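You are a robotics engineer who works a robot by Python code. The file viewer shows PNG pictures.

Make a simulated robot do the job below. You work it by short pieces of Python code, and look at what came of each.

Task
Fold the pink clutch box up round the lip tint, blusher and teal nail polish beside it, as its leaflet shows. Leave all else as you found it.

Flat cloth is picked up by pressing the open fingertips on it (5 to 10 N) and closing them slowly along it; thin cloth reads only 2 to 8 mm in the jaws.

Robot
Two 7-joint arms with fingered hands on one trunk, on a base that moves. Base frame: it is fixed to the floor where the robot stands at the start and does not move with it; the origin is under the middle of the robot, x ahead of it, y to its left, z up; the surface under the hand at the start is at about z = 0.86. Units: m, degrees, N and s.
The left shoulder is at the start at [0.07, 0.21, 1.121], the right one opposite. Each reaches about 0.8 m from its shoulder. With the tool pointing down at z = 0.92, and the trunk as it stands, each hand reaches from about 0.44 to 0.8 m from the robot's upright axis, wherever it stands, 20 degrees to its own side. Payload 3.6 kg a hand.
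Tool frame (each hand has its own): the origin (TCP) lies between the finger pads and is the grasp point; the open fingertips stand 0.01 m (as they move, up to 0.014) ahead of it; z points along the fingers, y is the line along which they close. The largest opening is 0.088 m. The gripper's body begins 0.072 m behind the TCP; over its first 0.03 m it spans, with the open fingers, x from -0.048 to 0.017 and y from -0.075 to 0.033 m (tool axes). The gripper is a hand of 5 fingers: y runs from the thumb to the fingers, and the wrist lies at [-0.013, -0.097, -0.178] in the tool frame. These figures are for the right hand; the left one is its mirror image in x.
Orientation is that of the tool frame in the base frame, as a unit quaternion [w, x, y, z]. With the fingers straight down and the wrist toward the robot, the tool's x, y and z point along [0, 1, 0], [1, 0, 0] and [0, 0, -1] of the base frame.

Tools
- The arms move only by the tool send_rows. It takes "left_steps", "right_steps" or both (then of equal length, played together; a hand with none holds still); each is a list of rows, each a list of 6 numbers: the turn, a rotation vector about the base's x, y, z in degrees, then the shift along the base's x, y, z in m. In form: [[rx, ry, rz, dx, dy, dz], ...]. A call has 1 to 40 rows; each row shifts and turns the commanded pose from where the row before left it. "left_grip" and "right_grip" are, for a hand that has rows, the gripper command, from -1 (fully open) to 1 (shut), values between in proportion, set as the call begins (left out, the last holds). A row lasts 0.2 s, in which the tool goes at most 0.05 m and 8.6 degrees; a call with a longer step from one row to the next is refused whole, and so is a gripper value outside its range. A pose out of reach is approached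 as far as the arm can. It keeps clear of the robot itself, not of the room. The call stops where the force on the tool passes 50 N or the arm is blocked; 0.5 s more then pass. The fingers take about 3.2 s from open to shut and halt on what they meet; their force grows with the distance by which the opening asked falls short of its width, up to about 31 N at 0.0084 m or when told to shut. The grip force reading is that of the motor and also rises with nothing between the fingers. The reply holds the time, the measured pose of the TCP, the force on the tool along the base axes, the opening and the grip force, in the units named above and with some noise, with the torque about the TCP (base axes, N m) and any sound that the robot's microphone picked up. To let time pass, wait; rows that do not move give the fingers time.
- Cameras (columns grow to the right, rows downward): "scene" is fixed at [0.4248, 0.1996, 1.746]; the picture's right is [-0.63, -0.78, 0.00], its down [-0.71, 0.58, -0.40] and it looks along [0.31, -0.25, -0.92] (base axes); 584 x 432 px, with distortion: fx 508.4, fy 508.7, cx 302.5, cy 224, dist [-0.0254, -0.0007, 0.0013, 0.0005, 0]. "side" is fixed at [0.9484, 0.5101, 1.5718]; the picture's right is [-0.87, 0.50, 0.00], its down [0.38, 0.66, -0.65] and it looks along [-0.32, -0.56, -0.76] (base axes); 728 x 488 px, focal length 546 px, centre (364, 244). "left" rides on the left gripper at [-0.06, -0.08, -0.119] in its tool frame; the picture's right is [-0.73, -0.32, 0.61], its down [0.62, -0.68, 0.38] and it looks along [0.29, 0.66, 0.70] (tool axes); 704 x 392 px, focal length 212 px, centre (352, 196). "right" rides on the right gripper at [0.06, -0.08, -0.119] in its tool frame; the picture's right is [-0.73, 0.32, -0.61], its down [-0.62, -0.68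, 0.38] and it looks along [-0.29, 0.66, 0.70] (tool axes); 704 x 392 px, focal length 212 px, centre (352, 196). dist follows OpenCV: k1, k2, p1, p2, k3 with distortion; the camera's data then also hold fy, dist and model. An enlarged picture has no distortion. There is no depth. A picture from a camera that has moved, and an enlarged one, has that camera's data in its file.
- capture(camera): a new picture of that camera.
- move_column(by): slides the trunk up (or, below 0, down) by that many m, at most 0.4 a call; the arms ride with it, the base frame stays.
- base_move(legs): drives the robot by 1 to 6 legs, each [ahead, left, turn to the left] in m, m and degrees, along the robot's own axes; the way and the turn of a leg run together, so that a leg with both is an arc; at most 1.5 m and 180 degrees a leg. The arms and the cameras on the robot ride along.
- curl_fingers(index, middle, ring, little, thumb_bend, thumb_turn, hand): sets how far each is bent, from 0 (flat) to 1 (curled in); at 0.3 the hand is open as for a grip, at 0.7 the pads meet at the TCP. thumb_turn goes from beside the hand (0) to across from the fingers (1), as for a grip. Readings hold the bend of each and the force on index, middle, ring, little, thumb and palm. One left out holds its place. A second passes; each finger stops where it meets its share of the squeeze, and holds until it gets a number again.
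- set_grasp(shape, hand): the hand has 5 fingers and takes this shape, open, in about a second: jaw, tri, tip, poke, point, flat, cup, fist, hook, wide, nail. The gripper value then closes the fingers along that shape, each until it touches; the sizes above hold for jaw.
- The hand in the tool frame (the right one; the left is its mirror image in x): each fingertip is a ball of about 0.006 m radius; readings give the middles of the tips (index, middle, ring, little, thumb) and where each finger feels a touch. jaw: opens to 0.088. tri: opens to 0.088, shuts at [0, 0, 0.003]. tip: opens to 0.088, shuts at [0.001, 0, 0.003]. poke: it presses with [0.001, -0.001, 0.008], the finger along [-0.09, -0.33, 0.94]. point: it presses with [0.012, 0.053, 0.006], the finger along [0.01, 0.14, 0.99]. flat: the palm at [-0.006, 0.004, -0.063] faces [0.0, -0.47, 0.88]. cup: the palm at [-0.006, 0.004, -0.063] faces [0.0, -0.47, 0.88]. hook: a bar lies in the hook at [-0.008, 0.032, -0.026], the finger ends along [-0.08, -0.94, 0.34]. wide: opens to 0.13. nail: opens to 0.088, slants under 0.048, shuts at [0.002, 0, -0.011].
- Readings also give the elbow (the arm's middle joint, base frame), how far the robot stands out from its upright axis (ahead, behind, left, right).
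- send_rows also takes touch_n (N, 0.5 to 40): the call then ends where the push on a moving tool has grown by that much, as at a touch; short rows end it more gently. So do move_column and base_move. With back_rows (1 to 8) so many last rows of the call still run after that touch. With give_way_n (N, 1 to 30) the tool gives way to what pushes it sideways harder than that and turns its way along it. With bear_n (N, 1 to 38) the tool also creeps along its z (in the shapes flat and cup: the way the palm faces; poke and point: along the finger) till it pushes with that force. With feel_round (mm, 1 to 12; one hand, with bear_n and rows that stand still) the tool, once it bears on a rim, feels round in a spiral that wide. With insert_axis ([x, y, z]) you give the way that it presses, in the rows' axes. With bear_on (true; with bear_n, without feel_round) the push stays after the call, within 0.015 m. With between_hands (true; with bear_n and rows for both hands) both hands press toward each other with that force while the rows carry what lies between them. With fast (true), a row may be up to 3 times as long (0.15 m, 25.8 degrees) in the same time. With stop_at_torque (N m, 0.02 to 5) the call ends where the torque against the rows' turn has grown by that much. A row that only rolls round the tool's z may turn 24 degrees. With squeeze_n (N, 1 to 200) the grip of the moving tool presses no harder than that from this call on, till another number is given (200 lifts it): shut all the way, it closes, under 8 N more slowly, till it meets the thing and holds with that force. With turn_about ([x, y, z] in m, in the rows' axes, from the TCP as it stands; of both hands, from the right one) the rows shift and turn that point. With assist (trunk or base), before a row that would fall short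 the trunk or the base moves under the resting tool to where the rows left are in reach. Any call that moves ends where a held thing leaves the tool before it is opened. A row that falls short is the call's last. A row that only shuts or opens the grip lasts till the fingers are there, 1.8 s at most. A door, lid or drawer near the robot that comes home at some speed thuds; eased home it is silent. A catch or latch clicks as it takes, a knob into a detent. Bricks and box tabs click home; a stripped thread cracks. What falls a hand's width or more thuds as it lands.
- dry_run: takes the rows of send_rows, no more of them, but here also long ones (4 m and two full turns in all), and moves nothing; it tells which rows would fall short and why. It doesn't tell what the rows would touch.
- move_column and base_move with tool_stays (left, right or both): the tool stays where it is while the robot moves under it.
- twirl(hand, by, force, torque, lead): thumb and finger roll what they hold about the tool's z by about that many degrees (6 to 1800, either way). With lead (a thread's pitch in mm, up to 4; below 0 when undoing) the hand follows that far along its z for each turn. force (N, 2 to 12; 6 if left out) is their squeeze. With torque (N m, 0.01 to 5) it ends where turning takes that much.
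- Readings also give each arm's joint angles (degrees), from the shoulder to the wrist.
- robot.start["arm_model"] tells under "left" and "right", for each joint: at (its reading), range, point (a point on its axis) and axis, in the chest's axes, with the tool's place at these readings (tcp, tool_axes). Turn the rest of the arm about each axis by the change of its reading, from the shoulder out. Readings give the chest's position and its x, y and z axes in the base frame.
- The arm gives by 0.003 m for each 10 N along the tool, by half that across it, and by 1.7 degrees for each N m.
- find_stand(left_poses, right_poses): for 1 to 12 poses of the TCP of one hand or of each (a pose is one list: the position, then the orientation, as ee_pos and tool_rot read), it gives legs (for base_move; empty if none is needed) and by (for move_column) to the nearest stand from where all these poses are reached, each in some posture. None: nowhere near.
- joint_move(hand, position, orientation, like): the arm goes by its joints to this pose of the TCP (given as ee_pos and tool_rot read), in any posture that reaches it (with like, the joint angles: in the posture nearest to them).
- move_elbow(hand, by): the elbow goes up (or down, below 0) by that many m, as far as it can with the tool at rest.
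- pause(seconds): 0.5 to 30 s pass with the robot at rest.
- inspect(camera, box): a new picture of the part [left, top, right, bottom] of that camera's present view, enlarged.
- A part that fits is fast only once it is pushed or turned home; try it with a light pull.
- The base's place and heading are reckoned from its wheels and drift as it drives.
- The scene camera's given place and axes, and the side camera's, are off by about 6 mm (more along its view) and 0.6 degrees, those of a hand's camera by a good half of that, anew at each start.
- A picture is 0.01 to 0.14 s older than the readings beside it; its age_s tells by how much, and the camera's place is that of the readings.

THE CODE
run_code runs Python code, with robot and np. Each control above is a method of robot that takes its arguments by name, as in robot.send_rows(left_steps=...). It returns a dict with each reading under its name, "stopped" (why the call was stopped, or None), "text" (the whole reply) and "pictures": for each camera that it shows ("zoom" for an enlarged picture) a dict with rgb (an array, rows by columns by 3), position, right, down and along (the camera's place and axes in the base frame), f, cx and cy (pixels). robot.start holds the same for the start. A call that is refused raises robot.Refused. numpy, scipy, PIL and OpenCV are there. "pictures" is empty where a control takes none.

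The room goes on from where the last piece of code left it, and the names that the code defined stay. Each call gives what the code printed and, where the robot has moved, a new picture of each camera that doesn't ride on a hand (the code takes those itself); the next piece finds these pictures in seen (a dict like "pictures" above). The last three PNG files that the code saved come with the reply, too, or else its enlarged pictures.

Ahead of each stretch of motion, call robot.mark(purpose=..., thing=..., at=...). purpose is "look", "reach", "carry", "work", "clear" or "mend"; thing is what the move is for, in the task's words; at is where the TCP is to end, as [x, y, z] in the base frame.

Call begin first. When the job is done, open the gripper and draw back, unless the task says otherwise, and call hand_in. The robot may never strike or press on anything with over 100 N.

Request:
begin()

```text
The code runs in /workdir/runs/start0.
time: 0.0
left_ee_pos: [0.5079, 0.274, 0.9847]
left_tool_rot: [-0.001, 0.707, 0.707, 0.0]
left_wrist_force: [0.9, -0.2, 0.3]
left_ft_torque: [0.03, 0.0, -0.01]
left_width: 0.0878
left_grasp_force: 0.1
left_shape: jaw
left_bend: [0.3, 0.3, 0.3, 0.3, 0.3, 0.97]
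left_finger forces: [0.0, 0.0, 0.0, 0.0, 0.0, 0.1]
left_fingertips: [[-0.0036, 0.049, 0.0015], [0.0082, 0.0503, 0.0038], [0.0231, 0.0495, -0.0008], [0.0358, 0.0478, -0.0154], [-0.0003, -0.0499, 0.0015]]
left_joint angles: [69.8, 67.5, -57.9, 120.1, 61.9, -80.8, 48.9]
left_elbow: [0.2068, 0.4845, 1.0861]
right_ee_pos: [0.5223, -0.2269, 1.0129]
right_tool_rot: [-0.001, 0.707, 0.707, -0.001]
right_wrist_force: [-0.9, -0.4, 0.3]
right_ft_torque: [0.02, 0.02, -0.02]
right_width: 0.088
right_grasp_force: 0.2
right_shape: jaw
right_bend: [0.3, 0.3, 0.3, 0.3, 0.3, 0.97]
right_finger forces: [0.0, 0.0, 0.1, 0.0, 0.1, 0.0]
right_fingertips: [[0.005, 0.0488, 0.0017], [-0.0087, 0.0494, 0.0031], [-0.023, 0.0509, -0.0001], [-0.0365, 0.048, -0.0159], [0.0004, -0.0502, 0.0008]]
right_joint angles: [91.5, 60.7, -78.0, 117.5, 65.8, -80.9, 57.0]
right_elbow: [0.2426, -0.4637, 1.1342]
trunk travel left (down, up): [-0.657, 0.283]
robot x, y, heading: [-0.0048, 0.0048, 0.2]
stands out: [0.585, 0.267, 0.558, 0.532]
chest position: [0.0024, -0.001, 1.1206]
chest axes: [[1.0, 0.0, -0.0026], [0.0, 1.0, -0.0002], [0.0026, 0.0002, 1.0]]
at 0 s; pictures: scene, side
```

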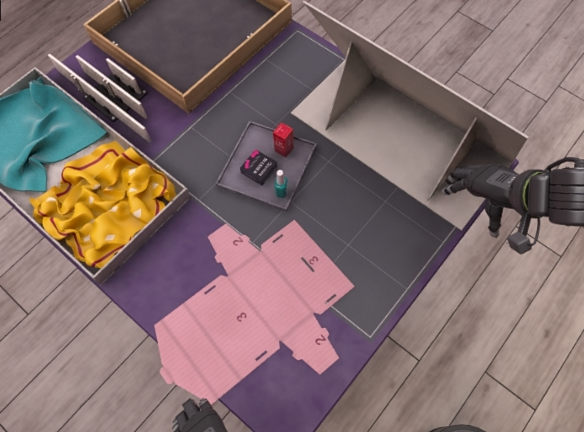

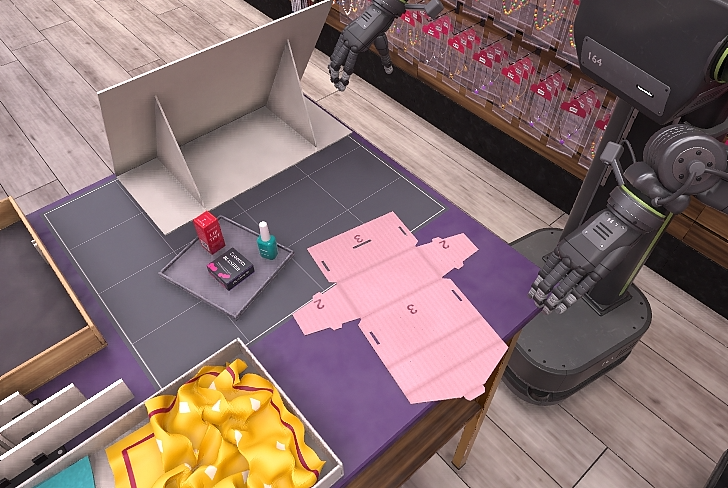

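```python
from PIL import Image
import cv2
def save(rgb,name): Image.fromarray(np.asarray(rgb).astype(np.uint8)).save(name)
print(robot.start.keys())
for k,v in robot.start['pictures'].items():
    print(k,{a:b for a,b in v.items() if a!='rgb'})
r=robot.capture(camera='left'); L=r['pictures']['left']; save(L['rgb'],'l.png')
r=robot.capture(camera='right'); R=r['pictures']['right']; save(R['rgb'],'r.png')
r=robot.inspect(camera='side',box=[280,190,530,420]); Z=r['pictures']['zoom']; save(Z['rgb'],'z.png')
print({a:b for a,b in Z.items() if a!='rgb'},Z['rgb'].shape)
```

```text
dict_keys(['stopped', 'text', 'time', 'left_ee_pos', 'left_tool_rot', 'left_wrist_force', 'left_ft_torque', 'left_width', 'left_grasp_force', 'left_shape', 'left_bend', 'left_finger forces', 'left_fingertips', 'left_joint angles', 'left_elbow', 'right_ee_pos', 'right_tool_rot', 'right_wrist_force', 'right_ft_torque', 'right_width', 'right_grasp_force', 'right_shape', 'right_bend', 'right_finger forces', 'right_fingertips', 'right_joint angles', 'right_elbow', 'trunk travel left (down, up)', 'robot x, y, heading', 'stands out', 'chest position', 'chest axes', 'pictures', 'arm_model'])
scene {'position': array([0.4248, 0.1996, 1.746 ]), 'right': array([-0.6302, -0.7764,  0.    ]), 'down': array([-0.7108,  0.577 , -0.4023]), 'along': array([ 0.3124, -0.2536, -0.9155]), 'f': 508.4, 'cx': 302.5, 'cy': 224.0, 'fy': 508.7, 'dist': array([-0.0254, -0.0007,  0.0013,  0.0005,  0.    ]), 'model': 'radial', 'age_s': 0.053}
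right {'position': array([ 0.4423, -0.1664,  1.1334]), 'right': array([ 0.3247, -0.7251,  0.6073]), 'down': array([-0.6808, -0.6249, -0.3822]), 'along': array([ 0.6566, -0.2893, -0.6966]), 'f': 212.3, 'cx': 352.0, 'cy': 196.0, 'age_s': 0.024}
left {'position': array([0.4275, 0.2127, 1.1049]), 'right': array([-0.3239, -0.727 , -0.6054]), 'down': array([-0.6816,  0.6231, -0.3836]), 'along': array([ 0.6562,  0.2883, -0.6973]), 'f': 212.3, 'cx': 352.0, 'cy': 196.0, 'age_s': 0.029}
side {'position': array([0.9484, 0.5101, 1.5718]), 'right': array([-0.8652,  0.5013,  0.    ]), 'down': array([ 0.3828,  0.6607, -0.6457]), 'along': array([-0.3237, -0.5587, -0.7636]), 'f': 545.5, 'cx': 364.0, 'cy': 244.0, 'age_s': 0.08}
{'position': array([0.9484, 0.5101, 1.5718]), 'right': array([-0.8652,  0.5013,  0.    ]), 'down': array([ 0.3828,  0.6607, -0.6457]), 'along': array([-0.3237, -0.5587, -0.7636]), 'f': 1157.3, 'cx': 277.0, 'cy': 114.6, 'age_s': 0.08} (488, 728, 3)
at 0 s; pictures: l.png, r.png, z.png
```

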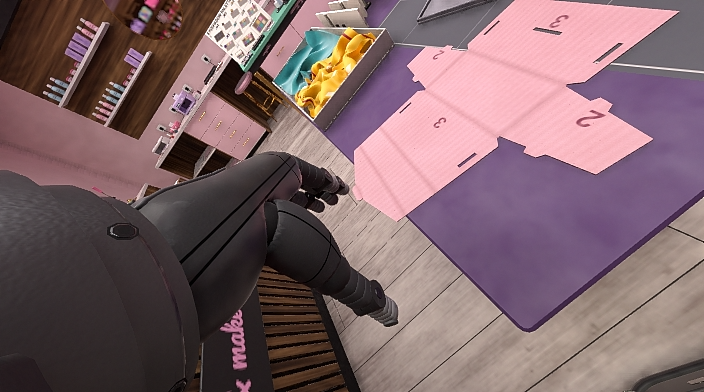

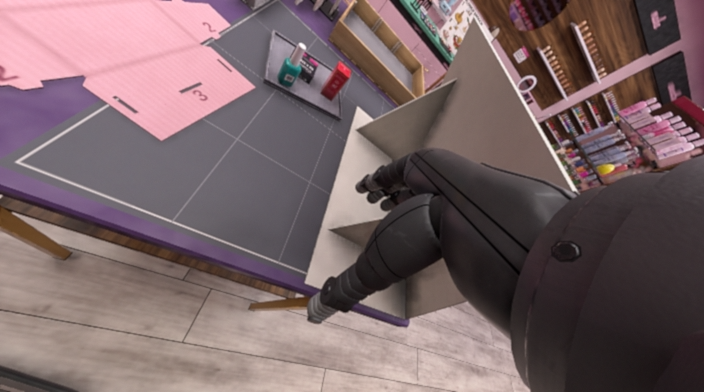

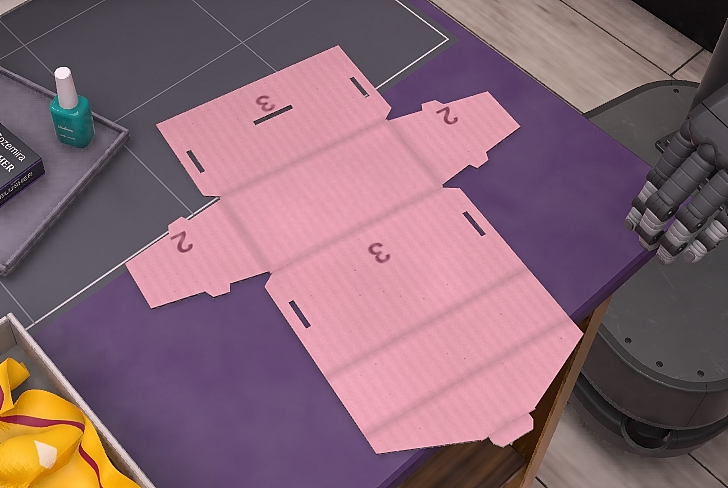

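```python
r=robot.inspect(camera='scene',box=[280,0,584,240]); Z1=r['pictures']['zoom']; save(Z1['rgb'],'z1.png')
r=robot.inspect(camera='side',box=[60,0,400,240]); Z2=r['pictures']['zoom']; save(Z2['rgb'],'z2.png')
r=robot.inspect(camera='scene',box=[130,200,380,410]); Z3=r['pictures']['zoom']; save(Z3['rgb'],'z3.png')
print(robot.start['arm_model'])
```

```text
{'left': {'at': [69.83, 67.5, -57.91, 120.11, 61.93, -80.83, 48.9], 'range': [[-66.0, 170.0], [-23.0, 147.0], [-147.0, 147.0], [2.0, 144.0], [-164.0, 164.0], [-81.0, 81.0], [-172.0, 172.0]], 'point': [[0.0671, 0.1422, 0.0003], [0.0671, 0.2101, 0.0004], [0.1002, 0.2951, -0.0117], [0.2041, 0.4841, -0.0331], [0.2837, 0.4333, -0.0082], [0.4052, 0.286, 0.0444], [0.4384, 0.286, 0.0006]], 'axis': [[0.0, -1.0, -0.0002], [0.3424, -0.0001, 0.9395], [-0.3596, -0.9239, 0.1309], [0.1711, -0.2032, -0.9641], [-0.6132, 0.7439, -0.2656], [-0.6, -0.6574, -0.456], [-0.605, -0.0002, 0.7963]], 'slides': [False, False, False, False, False, False, False], 'tcp': [0.5028, 0.2734, -0.1331], 'tool_axes': [[-0.0001, 1.0, 0.0001], [1.0, 0.0001, 0.0039], [0.0039, 0.0001, -1.0]]}, 'right': {'at': [91.49, 60.66, -78.03, 117.53, 65.83, -80.9, 57.03], 'range': [[-66.0, 170.0], [-23.0, 147.0], [-147.0, 147.0], [2.0, 144.0], [-164.0, 164.0], [-81.0, 81.0], [-172.0, 172.0]], 'point': [[0.0671, -0.1425, 0.0003], [0.0671, -0.2105, 0.0003], [0.1122, -0.2907, 0.0016], [0.242, -0.4639, 0.0113], [0.3149, -0.4028, 0.0333], [0.4187, -0.2389, 0.0727], [0.452, -0.2389, 0.0289]], 'axis': [[0.0, -1.0, -0.0002], [0.0286, 0.0002, -0.9996], [0.4898, -0.8717, 0.0139], [-0.2086, -0.1017, 0.9727], [0.5242, 0.828, 0.1991], [0.6678, -0.5447, 0.5072], [0.6047, -0.0004, -0.7965]], 'slides': [False, False, False, False, False, False, False], 'tcp': [0.5163, -0.2263, -0.1047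], 'tool_axes': [[0.0007, 1.0, 0.0001], [1.0, -0.0007, 0.0036], [0.0036, 0.0001, -1.0]]}}
at 0 s; pictures: z1.png, z2.png, z3.png
```

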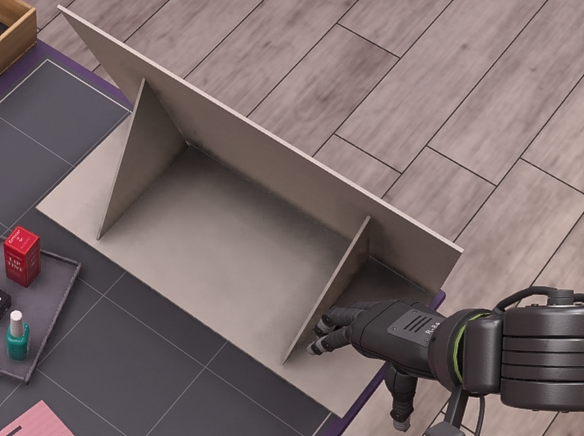

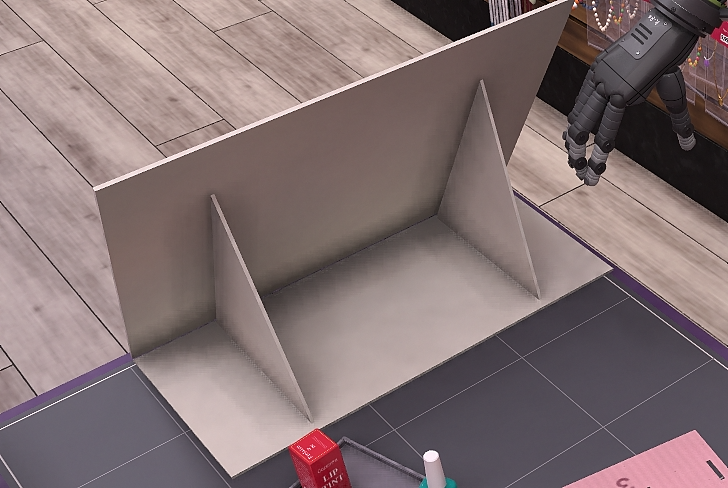

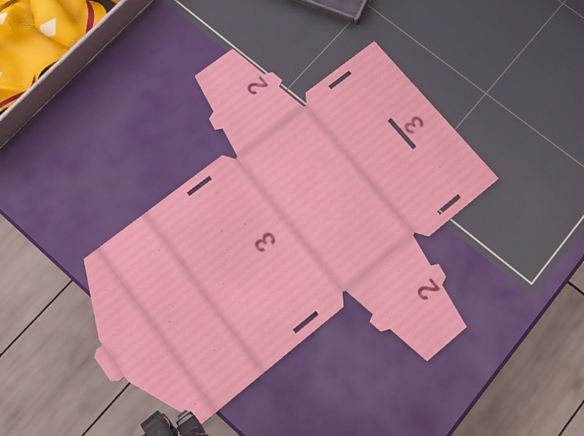

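```python
from scipy.spatial.transform import Rotation as Rot
np.set_printoptions(precision=4,suppress=True)
def ray(c,u,v):
    fy=c.get('fy',c['f'])
    if c.get('dist') is not None:
        K=np.array([[c['f'],0,c['cx']],[0,fy,c['cy']],[0,0,1]])
        x,y=cv2.undistortPoints(np.array([[[u,v]]],float),K,np.array(c['dist'],float))[0,0]
    else:
        x=(u-c['cx'])/c['f']; y=(v-c['cy'])/fy
    d=np.array(c['right'])*x+np.array(c['down'])*y+np.array(c['along'])
    return np.array(c['position']),d/np.linalg.norm(d)
def onz(c,u,v,z):
    o,d=ray(c,u,v); return o+d*(z-o[2])/d[2]
def tri(*obs):
    A=np.zeros((3,3));b=np.zeros(3)
    rs=[ray(*o) for o in obs]
    for o,d in rs:
        M=np.eye(3)-np.outer(d,d);A+=M;b+=M@o
    p=np.linalg.solve(A,b)
    return p,[round(float(np.linalg.norm(np.cross(p-o,d))),4) for o,d in rs]
def proj(c,p):
    p=np.atleast_2d(p)-c['position']
    x=p@c['right']/(p@c['along']);y=p@c['down']/(p@c['along'])
    if c.get('dist') is not None:
        k1,k2,p1,p2,k3=c['dist'];r2=x*x+y*y
        x,y=x*(1+k1*r2+k2*r2*r2)+2*p1*x*y+p2*(r2+2*x*x), y*(1+k1*r2+k2*r2*r2)+p1*(r2+2*y*y)+2*p2*x*y
    return np.stack([c['cx']+c['f']*x,c['cy']+c.get('fy',c['f'])*y],-1)
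S0=robot.start['pictures']['scene'];D0=robot.start['pictures']['side']
print('stand top far',tri((Z1,59,7),(Z2,95,188)))
print('stand top near',tri((Z1,463,251),(Z2,574,-2)))
print('stand base far front',tri((Z1,37,208),(Z2,232,477)))
print('stand base near front',tri((Z1,343,418),(Z2,612,269)))
print('gusset top near',tri((Z1,368,217),(Z2,482,81)))
print('gusset top far',tri((Z1,144,79),(Z2,213,195)))
print('back bottom far',onz(Z2,133,357,0.862))
for a,b in [((375,42),(157,124)),((498,178),(338,46)),((467,326),(488,92)),((429,361),(520,126)),((231,49),(126,263)),((195,77),(152,308)),((84,259),(378,453))]:
    print(tri((Z3,*a),(Z,*b)))
```

```text
stand top far (array([ 0.9417, -0.223 ,  1.1359]), [0.002, 0.002])
stand top near (array([ 0.5358, -0.3055,  1.1345]), [0.0001, 0.0001])
stand base far front (array([ 0.9336, -0.1847,  0.875 ]), [0.0021, 0.0021])
stand base near front (array([ 0.526 , -0.2658,  0.8759]), [0.001, 0.001])
gusset top near (array([ 0.6221, -0.3132,  1.0804]), [0.0008, 0.0008])
gusset top far (array([ 0.8663, -0.2661,  1.079 ]), [0.0015, 0.0015])
back bottom far [ 0.9703 -0.3936  0.862 ]
(array([ 0.7384, -0.0366,  0.8752]), [0.0017, 0.0017])
(array([ 0.5715, -0.038 ,  0.875 ]), [0.0009, 0.0009])
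(array([0.4937, 0.0641, 0.8736]), [0.0004, 0.0004])
(array([0.4924, 0.1051, 0.8726]), [0.001, 0.001])
(array([0.8146, 0.069 , 0.8767]), [0.0019, 0.0019])
(array([0.8141, 0.1094, 0.8735]), [0.002, 0.002])
(array([0.737 , 0.2754, 0.8733]), [0.0015, 0.0015])
at 0 s; pictures: none, as the robot has not moved
```

```python
from scipy.spatial.transform import Slerp
from scipy.interpolate import CubicSpline, PchipInterpolator
ST=dict(robot.start)
def upd(r):
    for k,v in r.items():
        if k!='pictures': ST[k]=v
    return r
def q2R(q): return Rot.from_quat([q[1],q[2],q[3],q[0]])
def R2q(R):
    q=R.as_quat(); return [q[3],q[0],q[1],q[2]]
def pose(h): return np.array(ST[h+'_ee_pos'],float),q2R(ST[h+'_tool_rot'])
DOWN=Rot.from_matrix(np.array([[0,1,0],[1,0,0],[0,0,-1]]).T)
def Rz(a): return Rot.from_euler('z',a,degrees=True)
def Ry(a): return Rot.from_euler('y',a,degrees=True)
def Rx(a): return Rot.from_euler('x',a,degrees=True)
def rows_from(ps,Rs):
    return [list(map(float,np.r_[(Rs[i+1]*Rs[i].inv()).as_rotvec(degrees=True),ps[i+1]-ps[i]])) for i in range(len(ps)-1)]
def path(p0,R0,wps,step=0.035,dstep=7.0,n=None,ease=True):
    P=[np.array(p0,float)]+[np.array(w[0],float) for w in wps]; Q=[R0]+[w[1] for w in wps]
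    c=[max(np.linalg.norm(P[i+1]-P[i])/step,np.degrees((Q[i+1]*Q[i].inv()).magnitude())/dstep,1e-3) for i in range(len(P)-1)]
    t=np.r_[0,np.cumsum(c)]
    if n is None: n=int(np.ceil(t[-1]*(1.15 if ease else 1)))+(1 if ease else 0)
    s=np.linspace(0,1,n+1)
    if ease: s=s-0.25*np.sin(2*np.pi*s)/(2*np.pi)*1.6
    s=np.clip(s*t[-1],0,t[-1])
    ps=PchipInterpolator(t,np.array(P))(s); Rs=Slerp(t,Rot.concatenate(Q))(s)
    return ps,[Rs[i] for i in range(len(s))]
def plan(h,wps,**k):
    p,R=pose(h); ps,Rs=path(p,R,wps,**k); return rows_from(ps,Rs)
def handcam(h,p,R):
    c=robot.start['pictures'][h]; p0=np.array(robot.start[h+'_ee_pos']);R0=q2R(robot.start[h+'_tool_rot'])
    T=R*R0.inv()
    return dict(position=p+T.apply(c['position']-p0),right=T.apply(c['right']),down=T.apply(c['down']),along=T.apply(c['along']),f=c['f'],cx=c['cx'],cy=c['cy'])
def show(r,hs=('left','right')):
    print('t',r.get('time'),'stopped',r.get('stopped'))
    for h in hs:
        print(h,'pos',r[h+'_ee_pos'],'rot',r[h+'_tool_rot'],'F',r[h+'_wrist_force'],'w',r[h+'_width'],'gf',r[h+'_grasp_force'],'ff',r[h+'_finger forces'])
        print('   j',r[h+'_joint angles'],'elbow',r[h+'_elbow'])
board=np.array([[0.9417,-0.223,1.136],[0.5358,-0.3055,1.1345],[0.565,-0.46,0.875],[0.97,-0.378,0.875]])
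Rl=Rz(35)*Ry(-22)*DOWN; pl=np.array([0.56,-0.62,1.15])
c=handcam('right',pl,Rl);print(c['position'],proj(c,board))
wps=[([0.46,-0.25,1.10],Rz(5)*Ry(-12)*DOWN),([0.44,-0.40,1.16],Rz(15)*Ry(-22)*DOWN),(pl,Rl)]
rows=plan('right',wps);print(len(rows))
print(robot.dry_run(right_steps=rows)['text'])
```

```text
[ 0.4274 -0.639   1.2314] [[333.8379  92.8377]
 [160.8885  -4.2844]
 [161.565  244.421 ]
 [311.5632 192.7882]]
19
right hand would fall short: row 17, 18, 19 (row 17: joint 5, 6 at its end (1 is at the shoulder); short by 0.008 m and 1.0 degrees; no clear posture reaches the last pose from here; it does with the base 0.071 m ahead and -0.071 to the left; it does with the tool turned by [-23.0, -16.0, -11.0] degrees about the base axes; with assist the robot looks for a place from which the rows are in reach)
right fingertips at the last pose, as now bent (base frame): [[0.593, -0.589, 1.168], [0.602, -0.599, 1.167], [0.609, -0.612, 1.17], [0.61, -0.627, 1.184], [0.52, -0.646, 1.131]]
at 0 s; pictures: scene, side
```

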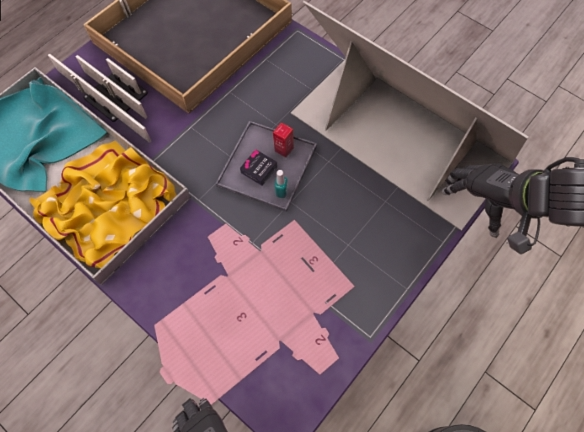

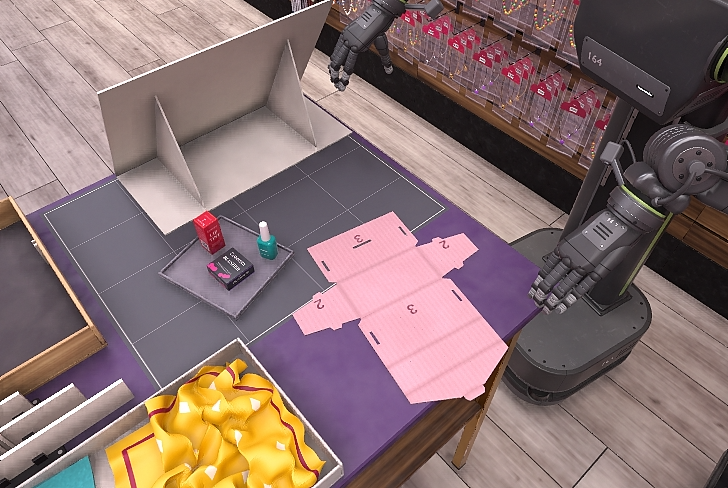

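```python
from scipy.optimize import least_squares
AM=robot.start['arm_model']
def fk(h,q,chest=None,axes=None):
    m=AM[h]; R=np.eye(3); t=np.zeros(3); pts=[]
    for i in range(7):
        a=np.array(m['axis'][i]); a=a/np.linalg.norm(a); p=np.array(m['point'][i])
        pts.append(R@p+t)
        Ri=Rot.from_rotvec(a*np.radians(q[i]-m['at'][i])).as_matrix()
        t=R@(p-Ri@p)+t; R=R@Ri
    C=np.array(ST['chest position'] if chest is None else chest); A=np.array(ST['chest axes'] if axes is None else axes).T
    return C+A@(R@np.array(m['tcp'])+t), Rot.from_matrix(A@R@np.array(m['tool_axes']).T), np.array([C+A@x for x in pts])
def ik(h,p,R,q0=None,chest=None,axes=None,margin=1.0):
    lo,hi=np.array(AM[h]['range']).T; lo=lo+margin;hi=hi-margin
    q0=np.clip(np.array(ST[h+'_joint angles'] if q0 is None else q0,float),lo+0.01,hi-0.01)
    def f(q):
        pp,RR,_=fk(h,q,chest,axes); return np.r_[(pp-p)*1000,(RR*R.inv()).as_rotvec(degrees=True)*2,(q-q0)*0.005]
    s=least_squares(f,q0,bounds=(lo,hi)); return s.x,np.linalg.norm(s.fun[:6])
print(fk('right',ST['right_joint angles'])[0],fk('left',ST['left_joint angles'])[0])
print('shelf foot',onz(D0,318,52,0),onz(D0,565,212,0))
for yaw,pit,pl in [(35,-40,[0.58,-0.62,1.15]),(30,-40,[0.60,-0.60,1.15]),(30,-35,[0.62,-0.60,1.15]),(25,-35,[0.62,-0.60,1.17]),(40,-40,[0.62,-0.56,1.17])]:
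    pl=np.array(pl);Rl=Rz(yaw)*Ry(pit)*DOWN
    c=handcam('right',pl,Rl);print(yaw,pit,c['position'],proj(c,board).round().tolist(),ik('right',pl,Rl))
```

```text
[ 0.5187 -0.2278  1.0149] [0.505  0.2724 0.986 ]
shelf foot [-0.1813 -1.9327  0.    ] [-0.4918 -0.3838  0.    ]
35 -40 [ 0.4316 -0.6501  1.1905] [[293.0, 135.0], [111.0, 19.0], [60.0, 314.0], [272.0, 237.0]] (array([ 99.5364,  58.6084, -46.5954,  11.1581, 115.3732, -79.9781,
       -77.3161]), np.float64(23.443776350315595))
30 -40 [ 0.4495 -0.617   1.1905] [[279.0, 125.0], [40.0, -22.0], [7.0, 351.0], [260.0, 235.0]] (array([ 98.3455,  55.3049, -37.1335,  11.1589, 105.565 , -77.9197,
       -74.3153]), np.float64(13.235403258593326))
30 -35 [ 0.473  -0.615   1.2024] [[285.0, 110.0], [-4.0, -61.0], [6.0, 337.0], [266.0, 222.0]] (array([100.2548,  53.28  , -42.8108,  11.1521, 104.2129, -73.8963,
       -72.4532]), np.float64(21.15558736790767))
25 -35 [ 0.4723 -0.6021  1.2224] [[265.0, 104.0], [-98.0, -74.0], [-28.0, 365.0], [250.0, 220.0]] (array([103.202 ,  52.5449, -42.1999,  11.1588,  99.6259, -72.619 ,
       -68.2474]), np.float64(15.608624183611065))
40 -40 [ 0.4747 -0.6029  1.2105] [[305.0, 158.0], [90.0, 46.0], [4.0, 401.0], [280.0, 267.0]] (array([100.9282,  52.0785, -45.347 ,  11.1592, 113.556 , -79.9661,
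       -75.0496]), np.float64(21.978914326678435))
at 0 s; pictures: none, as the robot has not moved
```

```python
nb=np.cross(board[1]-board[0],board[2]-board[1]);nb/=np.linalg.norm(nb);print(nb)
res=[]
for yaw in (15,25):
  for pit in (-25,-35):
    for x in (0.50,0.55):
      for y in (-0.58,-0.63):
        for z in (1.12,1.18):
            pl=np.array([x,y,z]);Rl=Rz(yaw)*Ry(pit)*DOWN
            c=handcam('right',pl,Rl);uv=proj(c,board);q,e=ik('right',pl,Rl)
            d=c['position']-board.mean(0)
            if e<0.5 and uv.min()>0 and uv[:,1].max()<392: print(yaw,pit,pl,round(np.degrees(np.arccos(abs(d@nb)/np.linalg.norm(d)))),uv.round().tolist(),q.round())
```

```text
[ 0.1685 -0.8385  0.5182]
15 -25 [ 0.5  -0.58  1.18] 62 [[284.0, 75.0], [110.0, 29.0], [163.0, 276.0], [276.0, 180.0]] [ 97.  83. -59.  65. 108. -72. -32.]
15 -35 [ 0.5  -0.58  1.18] 63 [[263.0, 102.0], [93.0, 44.0], [124.0, 314.0], [254.0, 205.0]] [ 99.  89. -69.  71. 121. -58. -38.]
15 -35 [ 0.5  -0.63  1.18] 59 [[249.0, 89.0], [49.0, 4.0], [94.0, 287.0], [242.0, 194.0]] [ 91.  82. -53.  52. 118. -69. -47.]
25 -25 [ 0.5  -0.58  1.12] 62 [[327.0, 84.0], [195.0, 4.0], [199.0, 253.0], [309.0, 185.0]] [ 88.  84. -61.  60. 123. -71. -50.]
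25 -25 [ 0.5  -0.58  1.18] 60 [[313.0, 101.0], [172.0, 56.0], [182.0, 274.0], [298.0, 196.0]] [107.  78. -69.  52. 116. -80. -46.]
25 -25 [ 0.55 -0.58  1.18] 56 [[304.0, 96.0], [109.0, 29.0], [142.0, 292.0], [289.0, 199.0]] [112.  65. -77.  33. 118. -80. -54.]
25 -35 [ 0.5  -0.58  1.12] 64 [[305.0, 111.0], [185.0, 28.0], [171.0, 283.0], [289.0, 208.0]] [ 91.  89. -73.  64. 139. -61. -58.]
25 -35 [ 0.5  -0.58  1.18] 61 [[293.0, 126.0], [156.0, 74.0], [148.0, 310.0], [278.0, 221.0]] [ 90.  83. -54.  58. 125. -71. -49.]
25 -35 [ 0.5  -0.63  1.18] 57 [[282.0, 115.0], [131.0, 46.0], [128.0, 282.0], [268.0, 210.0]] [123.  72. -99.  29. 141. -80. -66.]
25 -35 [ 0.55 -0.58  1.18] 57 [[284.0, 121.0], [92.0, 45.0], [97.0, 335.0], [268.0, 224.0]] [ 89.  69. -40.  43. 110. -77. -52.]
at 0 s; pictures: none, as the robot has not moved
```

```python
pl=np.array([0.54,-0.60,1.18]);Rl=Rz(20)*Ry(-30)*DOWN
wps=[([0.455,-0.24,1.11],Rz(3)*Ry(-15)*DOWN),([0.44,-0.40,1.19],Rz(10)*Ry(-28)*DOWN),(pl,Rl)]
rows=plan('right',wps);print(len(rows))
t=robot.dry_run(right_steps=rows)['text'];print(t)
if 'fall short' not in t:
    robot.mark(purpose='look',thing='leaflet',at=list(pl))
    r=upd(robot.send_rows(right_steps=rows));show(r)
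    R1=robot.capture(camera='right')['pictures']['right'];save(R1['rgb'],'r.png')
```

```text
19
every row is in reach
right fingertips at the last pose, as now bent (base frame): [[0.577, -0.58, 1.204], [0.583, -0.593, 1.204], [0.586, -0.606, 1.206], [0.582, -0.622, 1.219], [0.498, -0.614, 1.155]]
t 5.1 stopped None
left pos [0.5079, 0.2731, 0.9855] rot [-0.001, 0.707, 0.707, 0.0] F [0.1, 0.1, 0.1] w 0.0878 gf 0.0 ff [0.0, 0.1, 0.0, 0.1, 0.0, 0.0]
   j [69.8, 67.5, -57.9, 120.0, 62.0, -80.8, 48.8] elbow [0.2068, 0.4845, 1.0861]
right pos [0.5384, -0.5981, 1.1788] rot [0.149, 0.555, 0.79, 0.212] F [0.6, 0.5, -0.1] w 0.088 gf 0.1 ff [0.0, 0.0, 0.1, 0.1, 0.1, 0.1]
   j [112.7, 74.2, -80.8, 44.5, 122.5, -71.1, -50.0] elbow [0.1688, -0.4995, 1.1686]
at 5 s; pictures: scene, side, r.png
```

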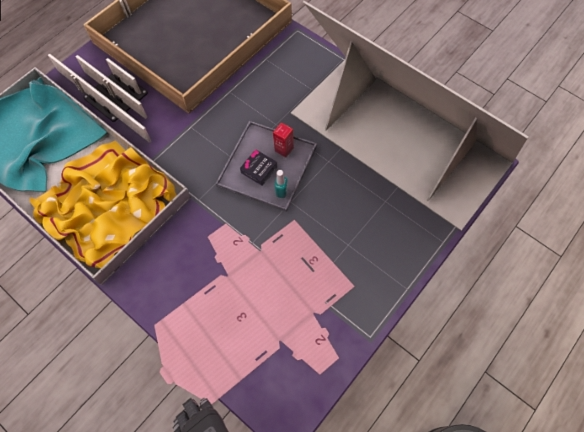

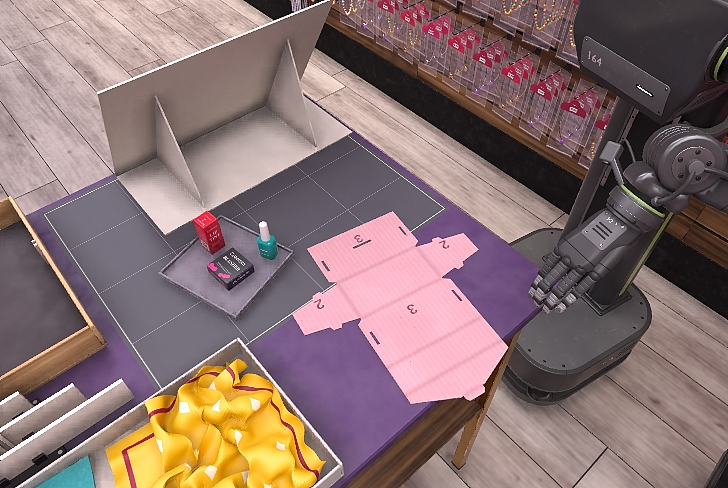

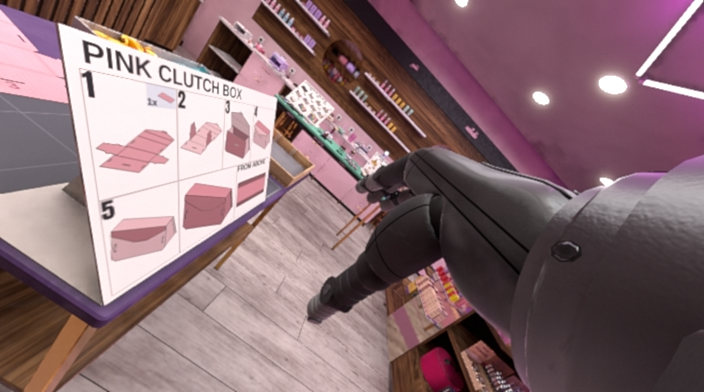

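```python
def zoom(cam,box,name=None):
    z=robot.inspect(camera=cam,box=[int(b) for b in box])['pictures']['zoom']
    if name: save(z['rgb'],name)
    return z
def Kof(c): return np.array([[c['f'],0,c['cx']],[0,c.get('fy',c['f']),c['cy']],[0,0,1]])
src=np.float32([[57,23],[277,97],[270,210],[104,305]]);W,H=1640,1200
Hm=cv2.getPerspectiveTransform(src,np.float32([[0,0],[W,0],[W,H],[0,H]]))
acc=np.zeros((H,W,3));wt=np.zeros((H,W,1))
for x0 in (60,120,172):
    for y0 in (20,70,100,130,160,190,240):
        z=zoom('right',[x0,y0,x0+117,y0+65])
        M=Hm@Kof(R1)@np.linalg.inv(Kof(z))
        w=cv2.warpPerspective(np.pad(np.ones((388,700)),2),M,(W,H))[...,None]
        acc+=cv2.warpPerspective(z['rgb'].astype(np.float32),M,(W,H),flags=cv2.INTER_CUBIC)*w;wt+=w
leaf=np.clip(acc/np.maximum(wt,1e-6),0,255);save(leaf,'leaf.png')
save(cv2.resize(leaf[150:680,420:1640],None,fx=1.4,fy=1.4),'leaf1.png');save(leaf[660:1200],'leaf2.png')
```

```text
at 5 s; pictures: leaf.png, leaf1.png, leaf2.png
```

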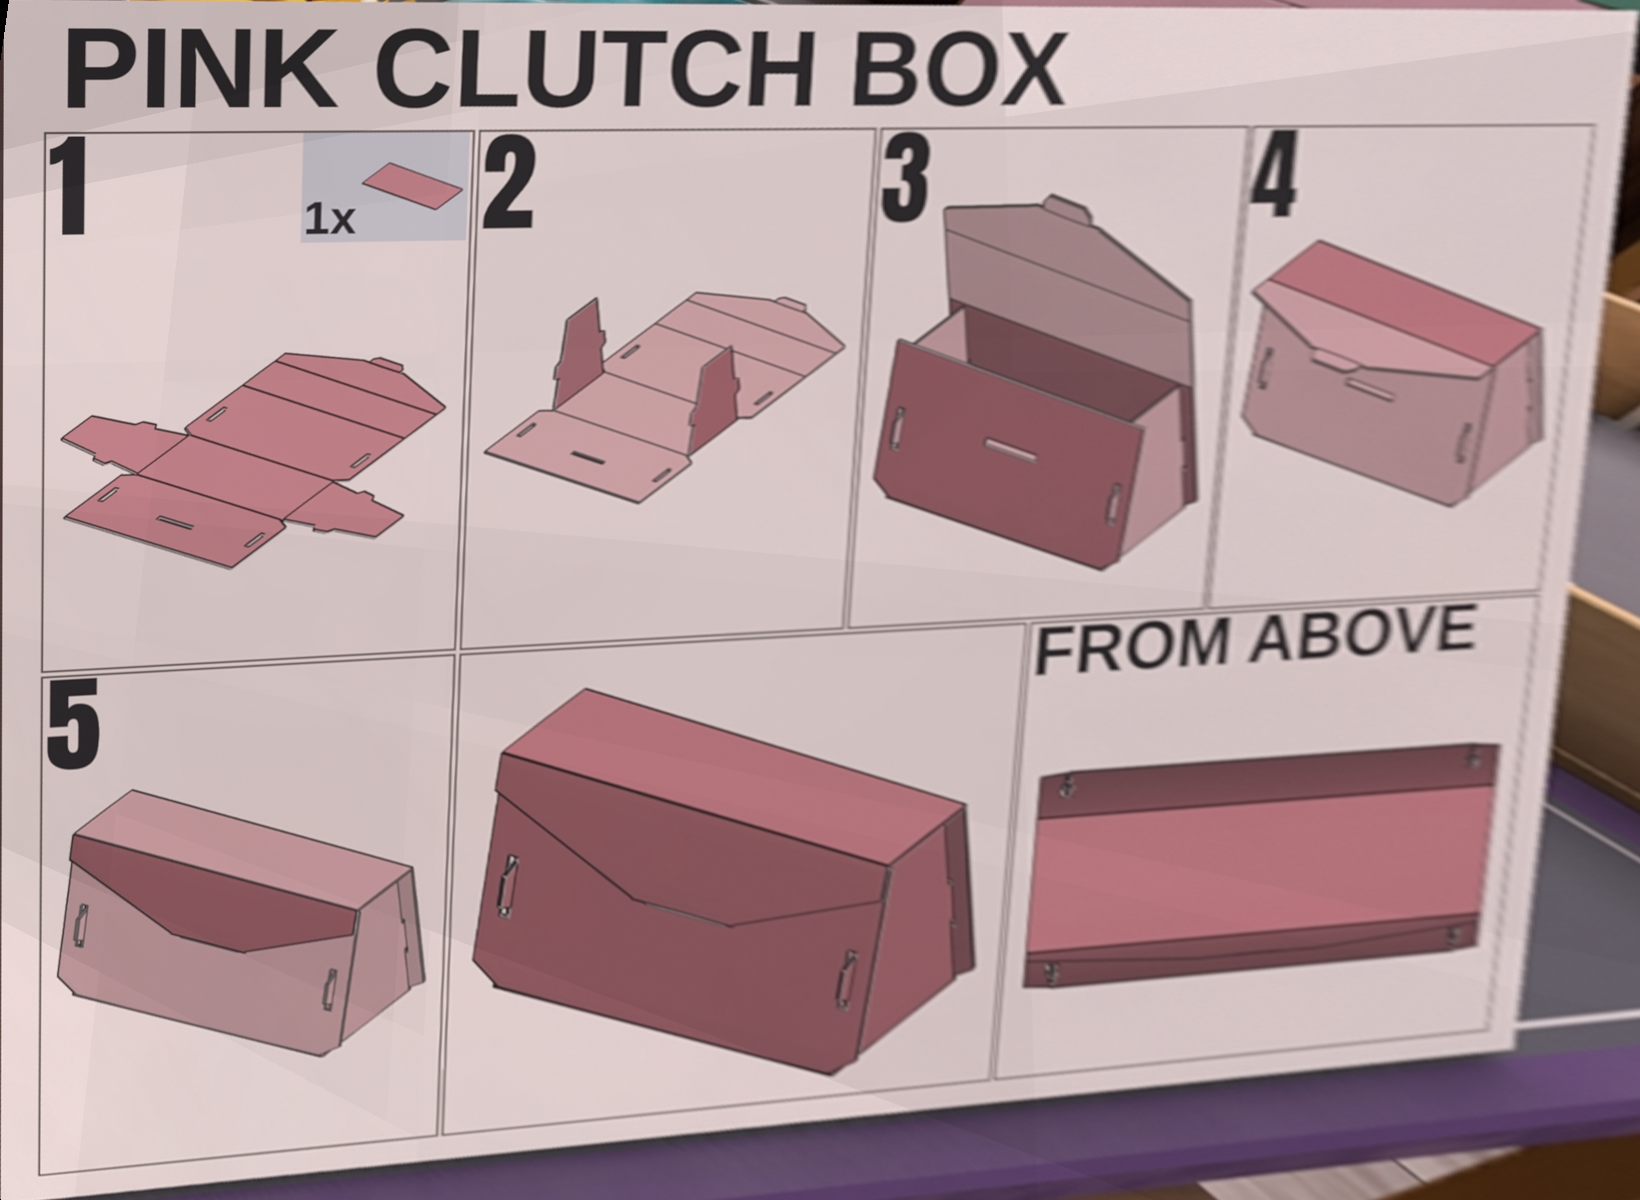

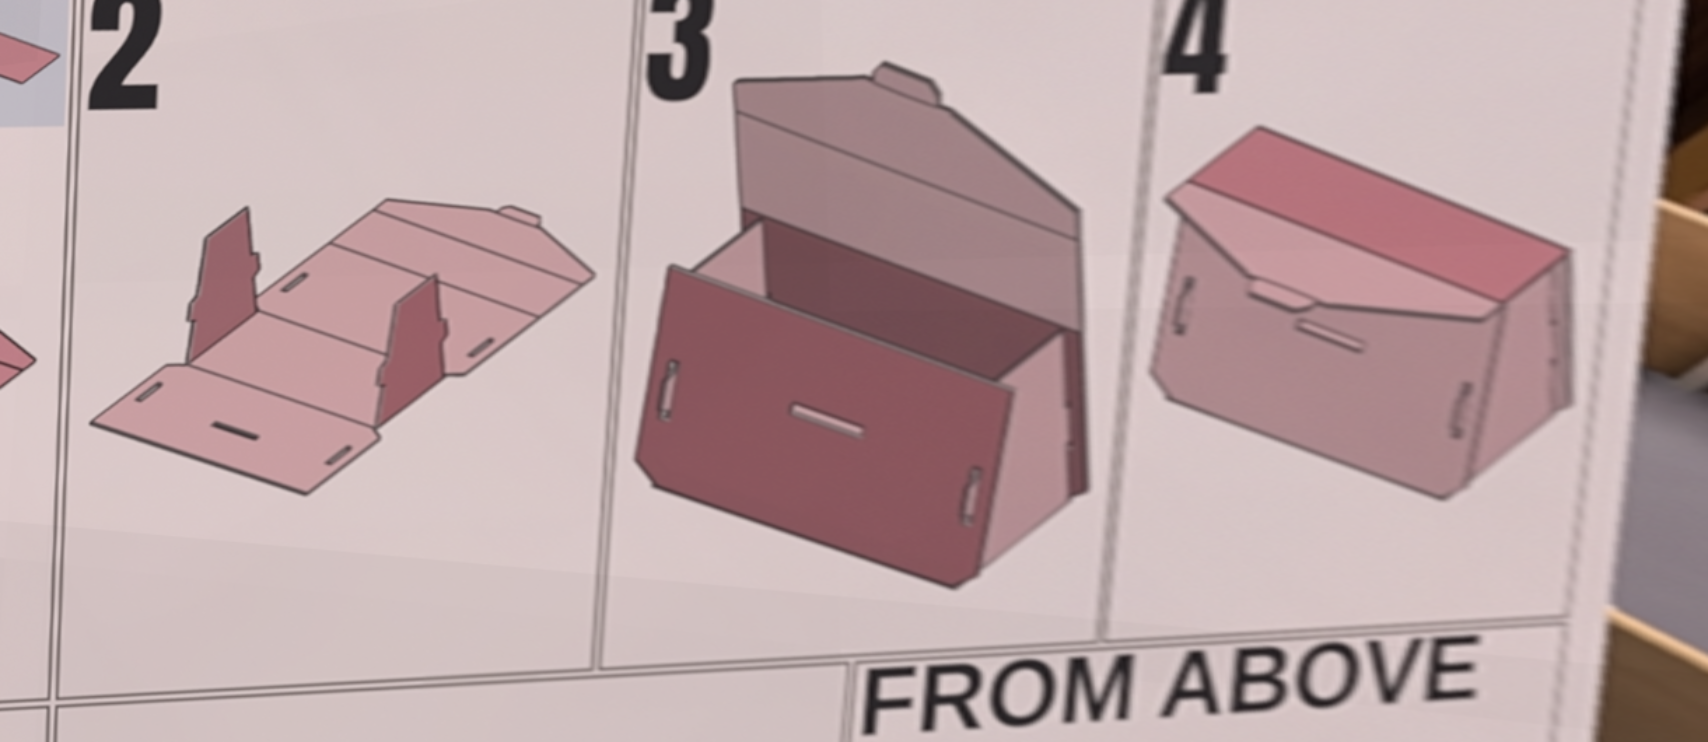

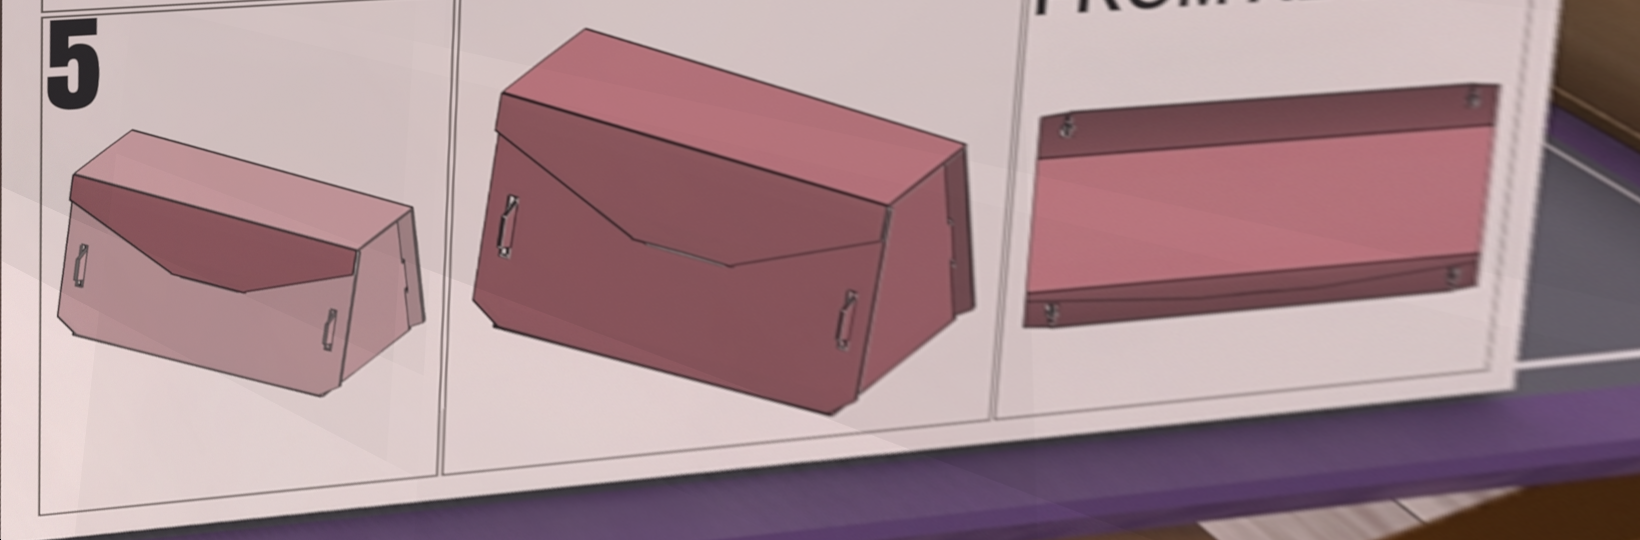

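```python
A1=zoom('side',[425,340,545,420],'a1.png')
A2=zoom('left',[320,155,440,222],'a2.png')
A3=zoom('scene',[130,330,230,404],'a3.png')
```

```text
at 5 s; pictures: a1.png, a2.png, a3.png
```

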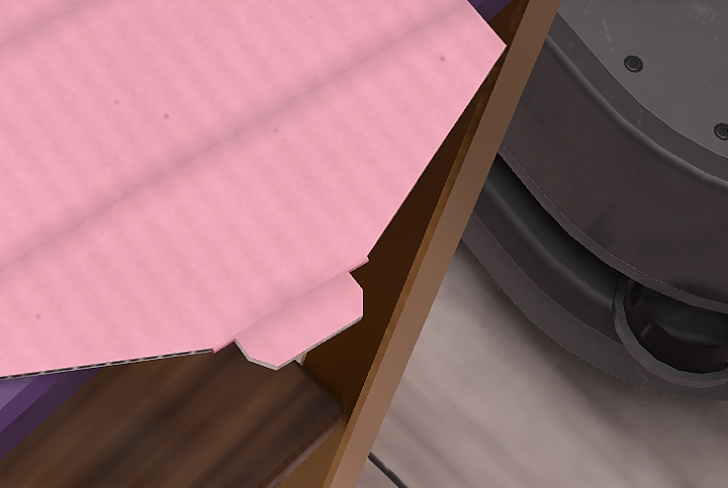

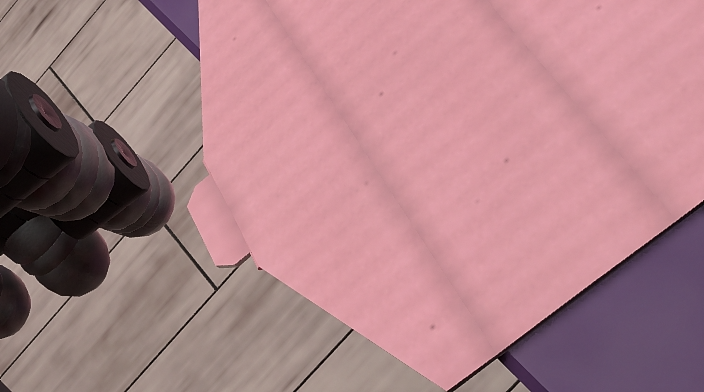

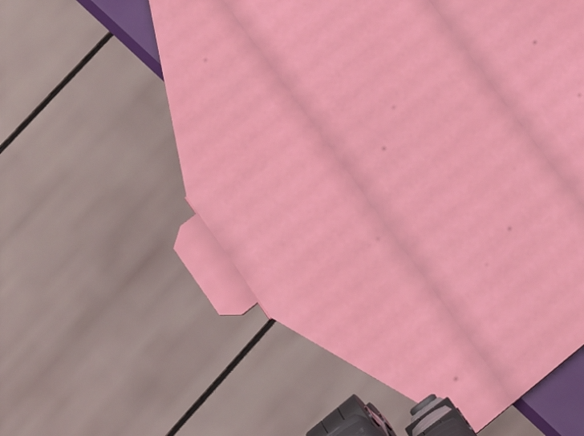

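```python
B1=zoom('left',[490,80,670,180],'a1.png')
B2=zoom('side',[280,270,400,350],'a2.png')
B3=zoom('left',[540,0,700,90],'a3.png')
```

```text
at 5 s; pictures: a1.png, a2.png, a3.png
```

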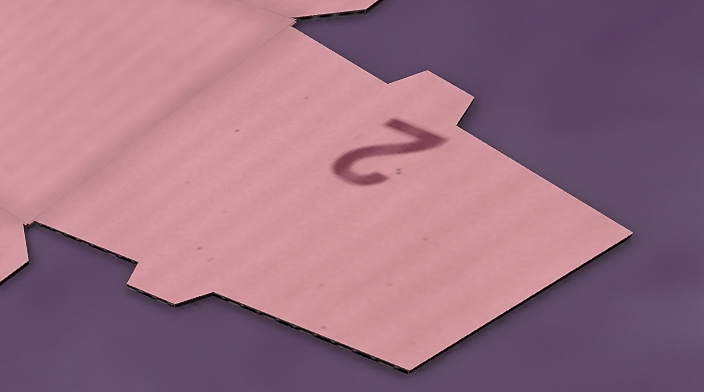

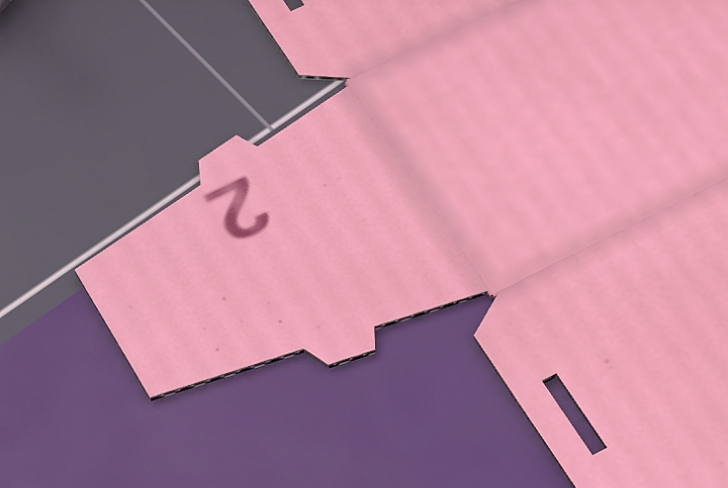

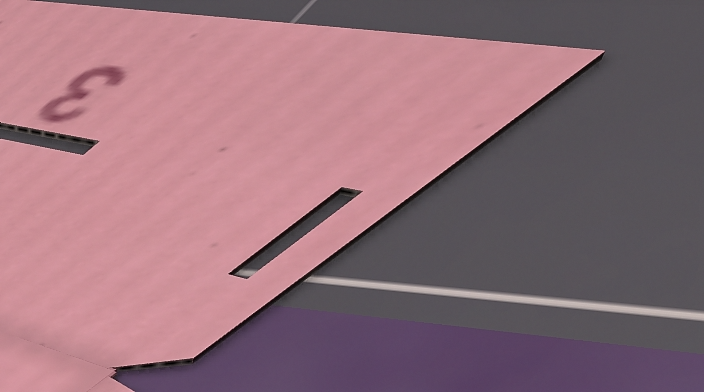

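```python
SZ={'scene':(584,432),'side':(728,488),'left':(704,392),'right':(704,392)}
def mosaic(cam,box,s=4):
    base=robot.capture(camera=cam)['pictures'][cam]
    W0,H0=SZ[cam];tw,th=W0/s,H0/s
    x0,y0,x1,y1=box;W,H=int((x1-x0)*s),int((y1-y0)*s)
    c={k:base[k] for k in('position','right','down','along')};c['f']=base['f']*s;c['cx']=(base['cx']-x0)*s;c['cy']=(base['cy']-y0)*s
    acc=np.zeros((H,W,3));wt=np.zeros((H,W,1))
    xs=np.linspace(x0,max(x0,x1-tw),int(np.ceil(max(0,x1-x0-tw)/(tw*0.85)))+1);ys=np.linspace(y0,max(y0,y1-th),int(np.ceil(max(0,y1-y0-th)/(th*0.85)))+1)
    ww=np.outer(np.minimum(np.arange(H0),np.arange(H0)[::-1]).clip(2,40)-2,np.minimum(np.arange(W0),np.arange(W0)[::-1]).clip(2,40)-2).astype(float)
    for x in xs:
        for y in ys:
            z=zoom(cam,[x,y,min(W0,x+tw),min(H0,y+th)])
            M=Kof(c)@np.linalg.inv(Kof(z))
            w=cv2.warpPerspective(ww,M,(W,H))[...,None]
            acc+=cv2.warpPerspective(z['rgb'].astype(np.float32),M,(W,H),flags=cv2.INTER_CUBIC)*w;wt+=w
    c['rgb']=np.clip(acc/np.maximum(wt,1e-6),0,255).astype(np.uint8);return c
MS=mosaic('scene',[140,205,365,415],5);MD=mosaic('side',[285,200,515,412],5);ML=mosaic('left',[340,0,690,230],4)
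def pinkmask(rgb):
    a=rgb.astype(float);return ((a[...,0]>160)&(a[...,0]-a[...,1]>38)&(a[...,1]>95)).astype(np.uint8)
def corners(c,name):
    m=pinkmask(c['rgb']);cs,_=cv2.findContours(m,cv2.RETR_EXTERNAL,cv2.CHAIN_APPROX_NONE);k=max(cs,key=cv2.contourArea)
    ap=cv2.approxPolyDP(k,2.5,True)[:,0];im=c['rgb'].copy()
    for i,p in enumerate(ap):
        cv2.circle(im,tuple(map(int,p)),2,(0,255,0),-1);cv2.putText(im,str(i),tuple(map(int,p+4)),0,0.5,(255,255,0),1)
    save(im,name);return ap
cS=corners(MS,'a1.png');cD=corners(MD,'a2.png');cL=corners(ML,'a3.png')
```

```text
at 5 s; pictures: a1.png, a2.png, a3.png
```

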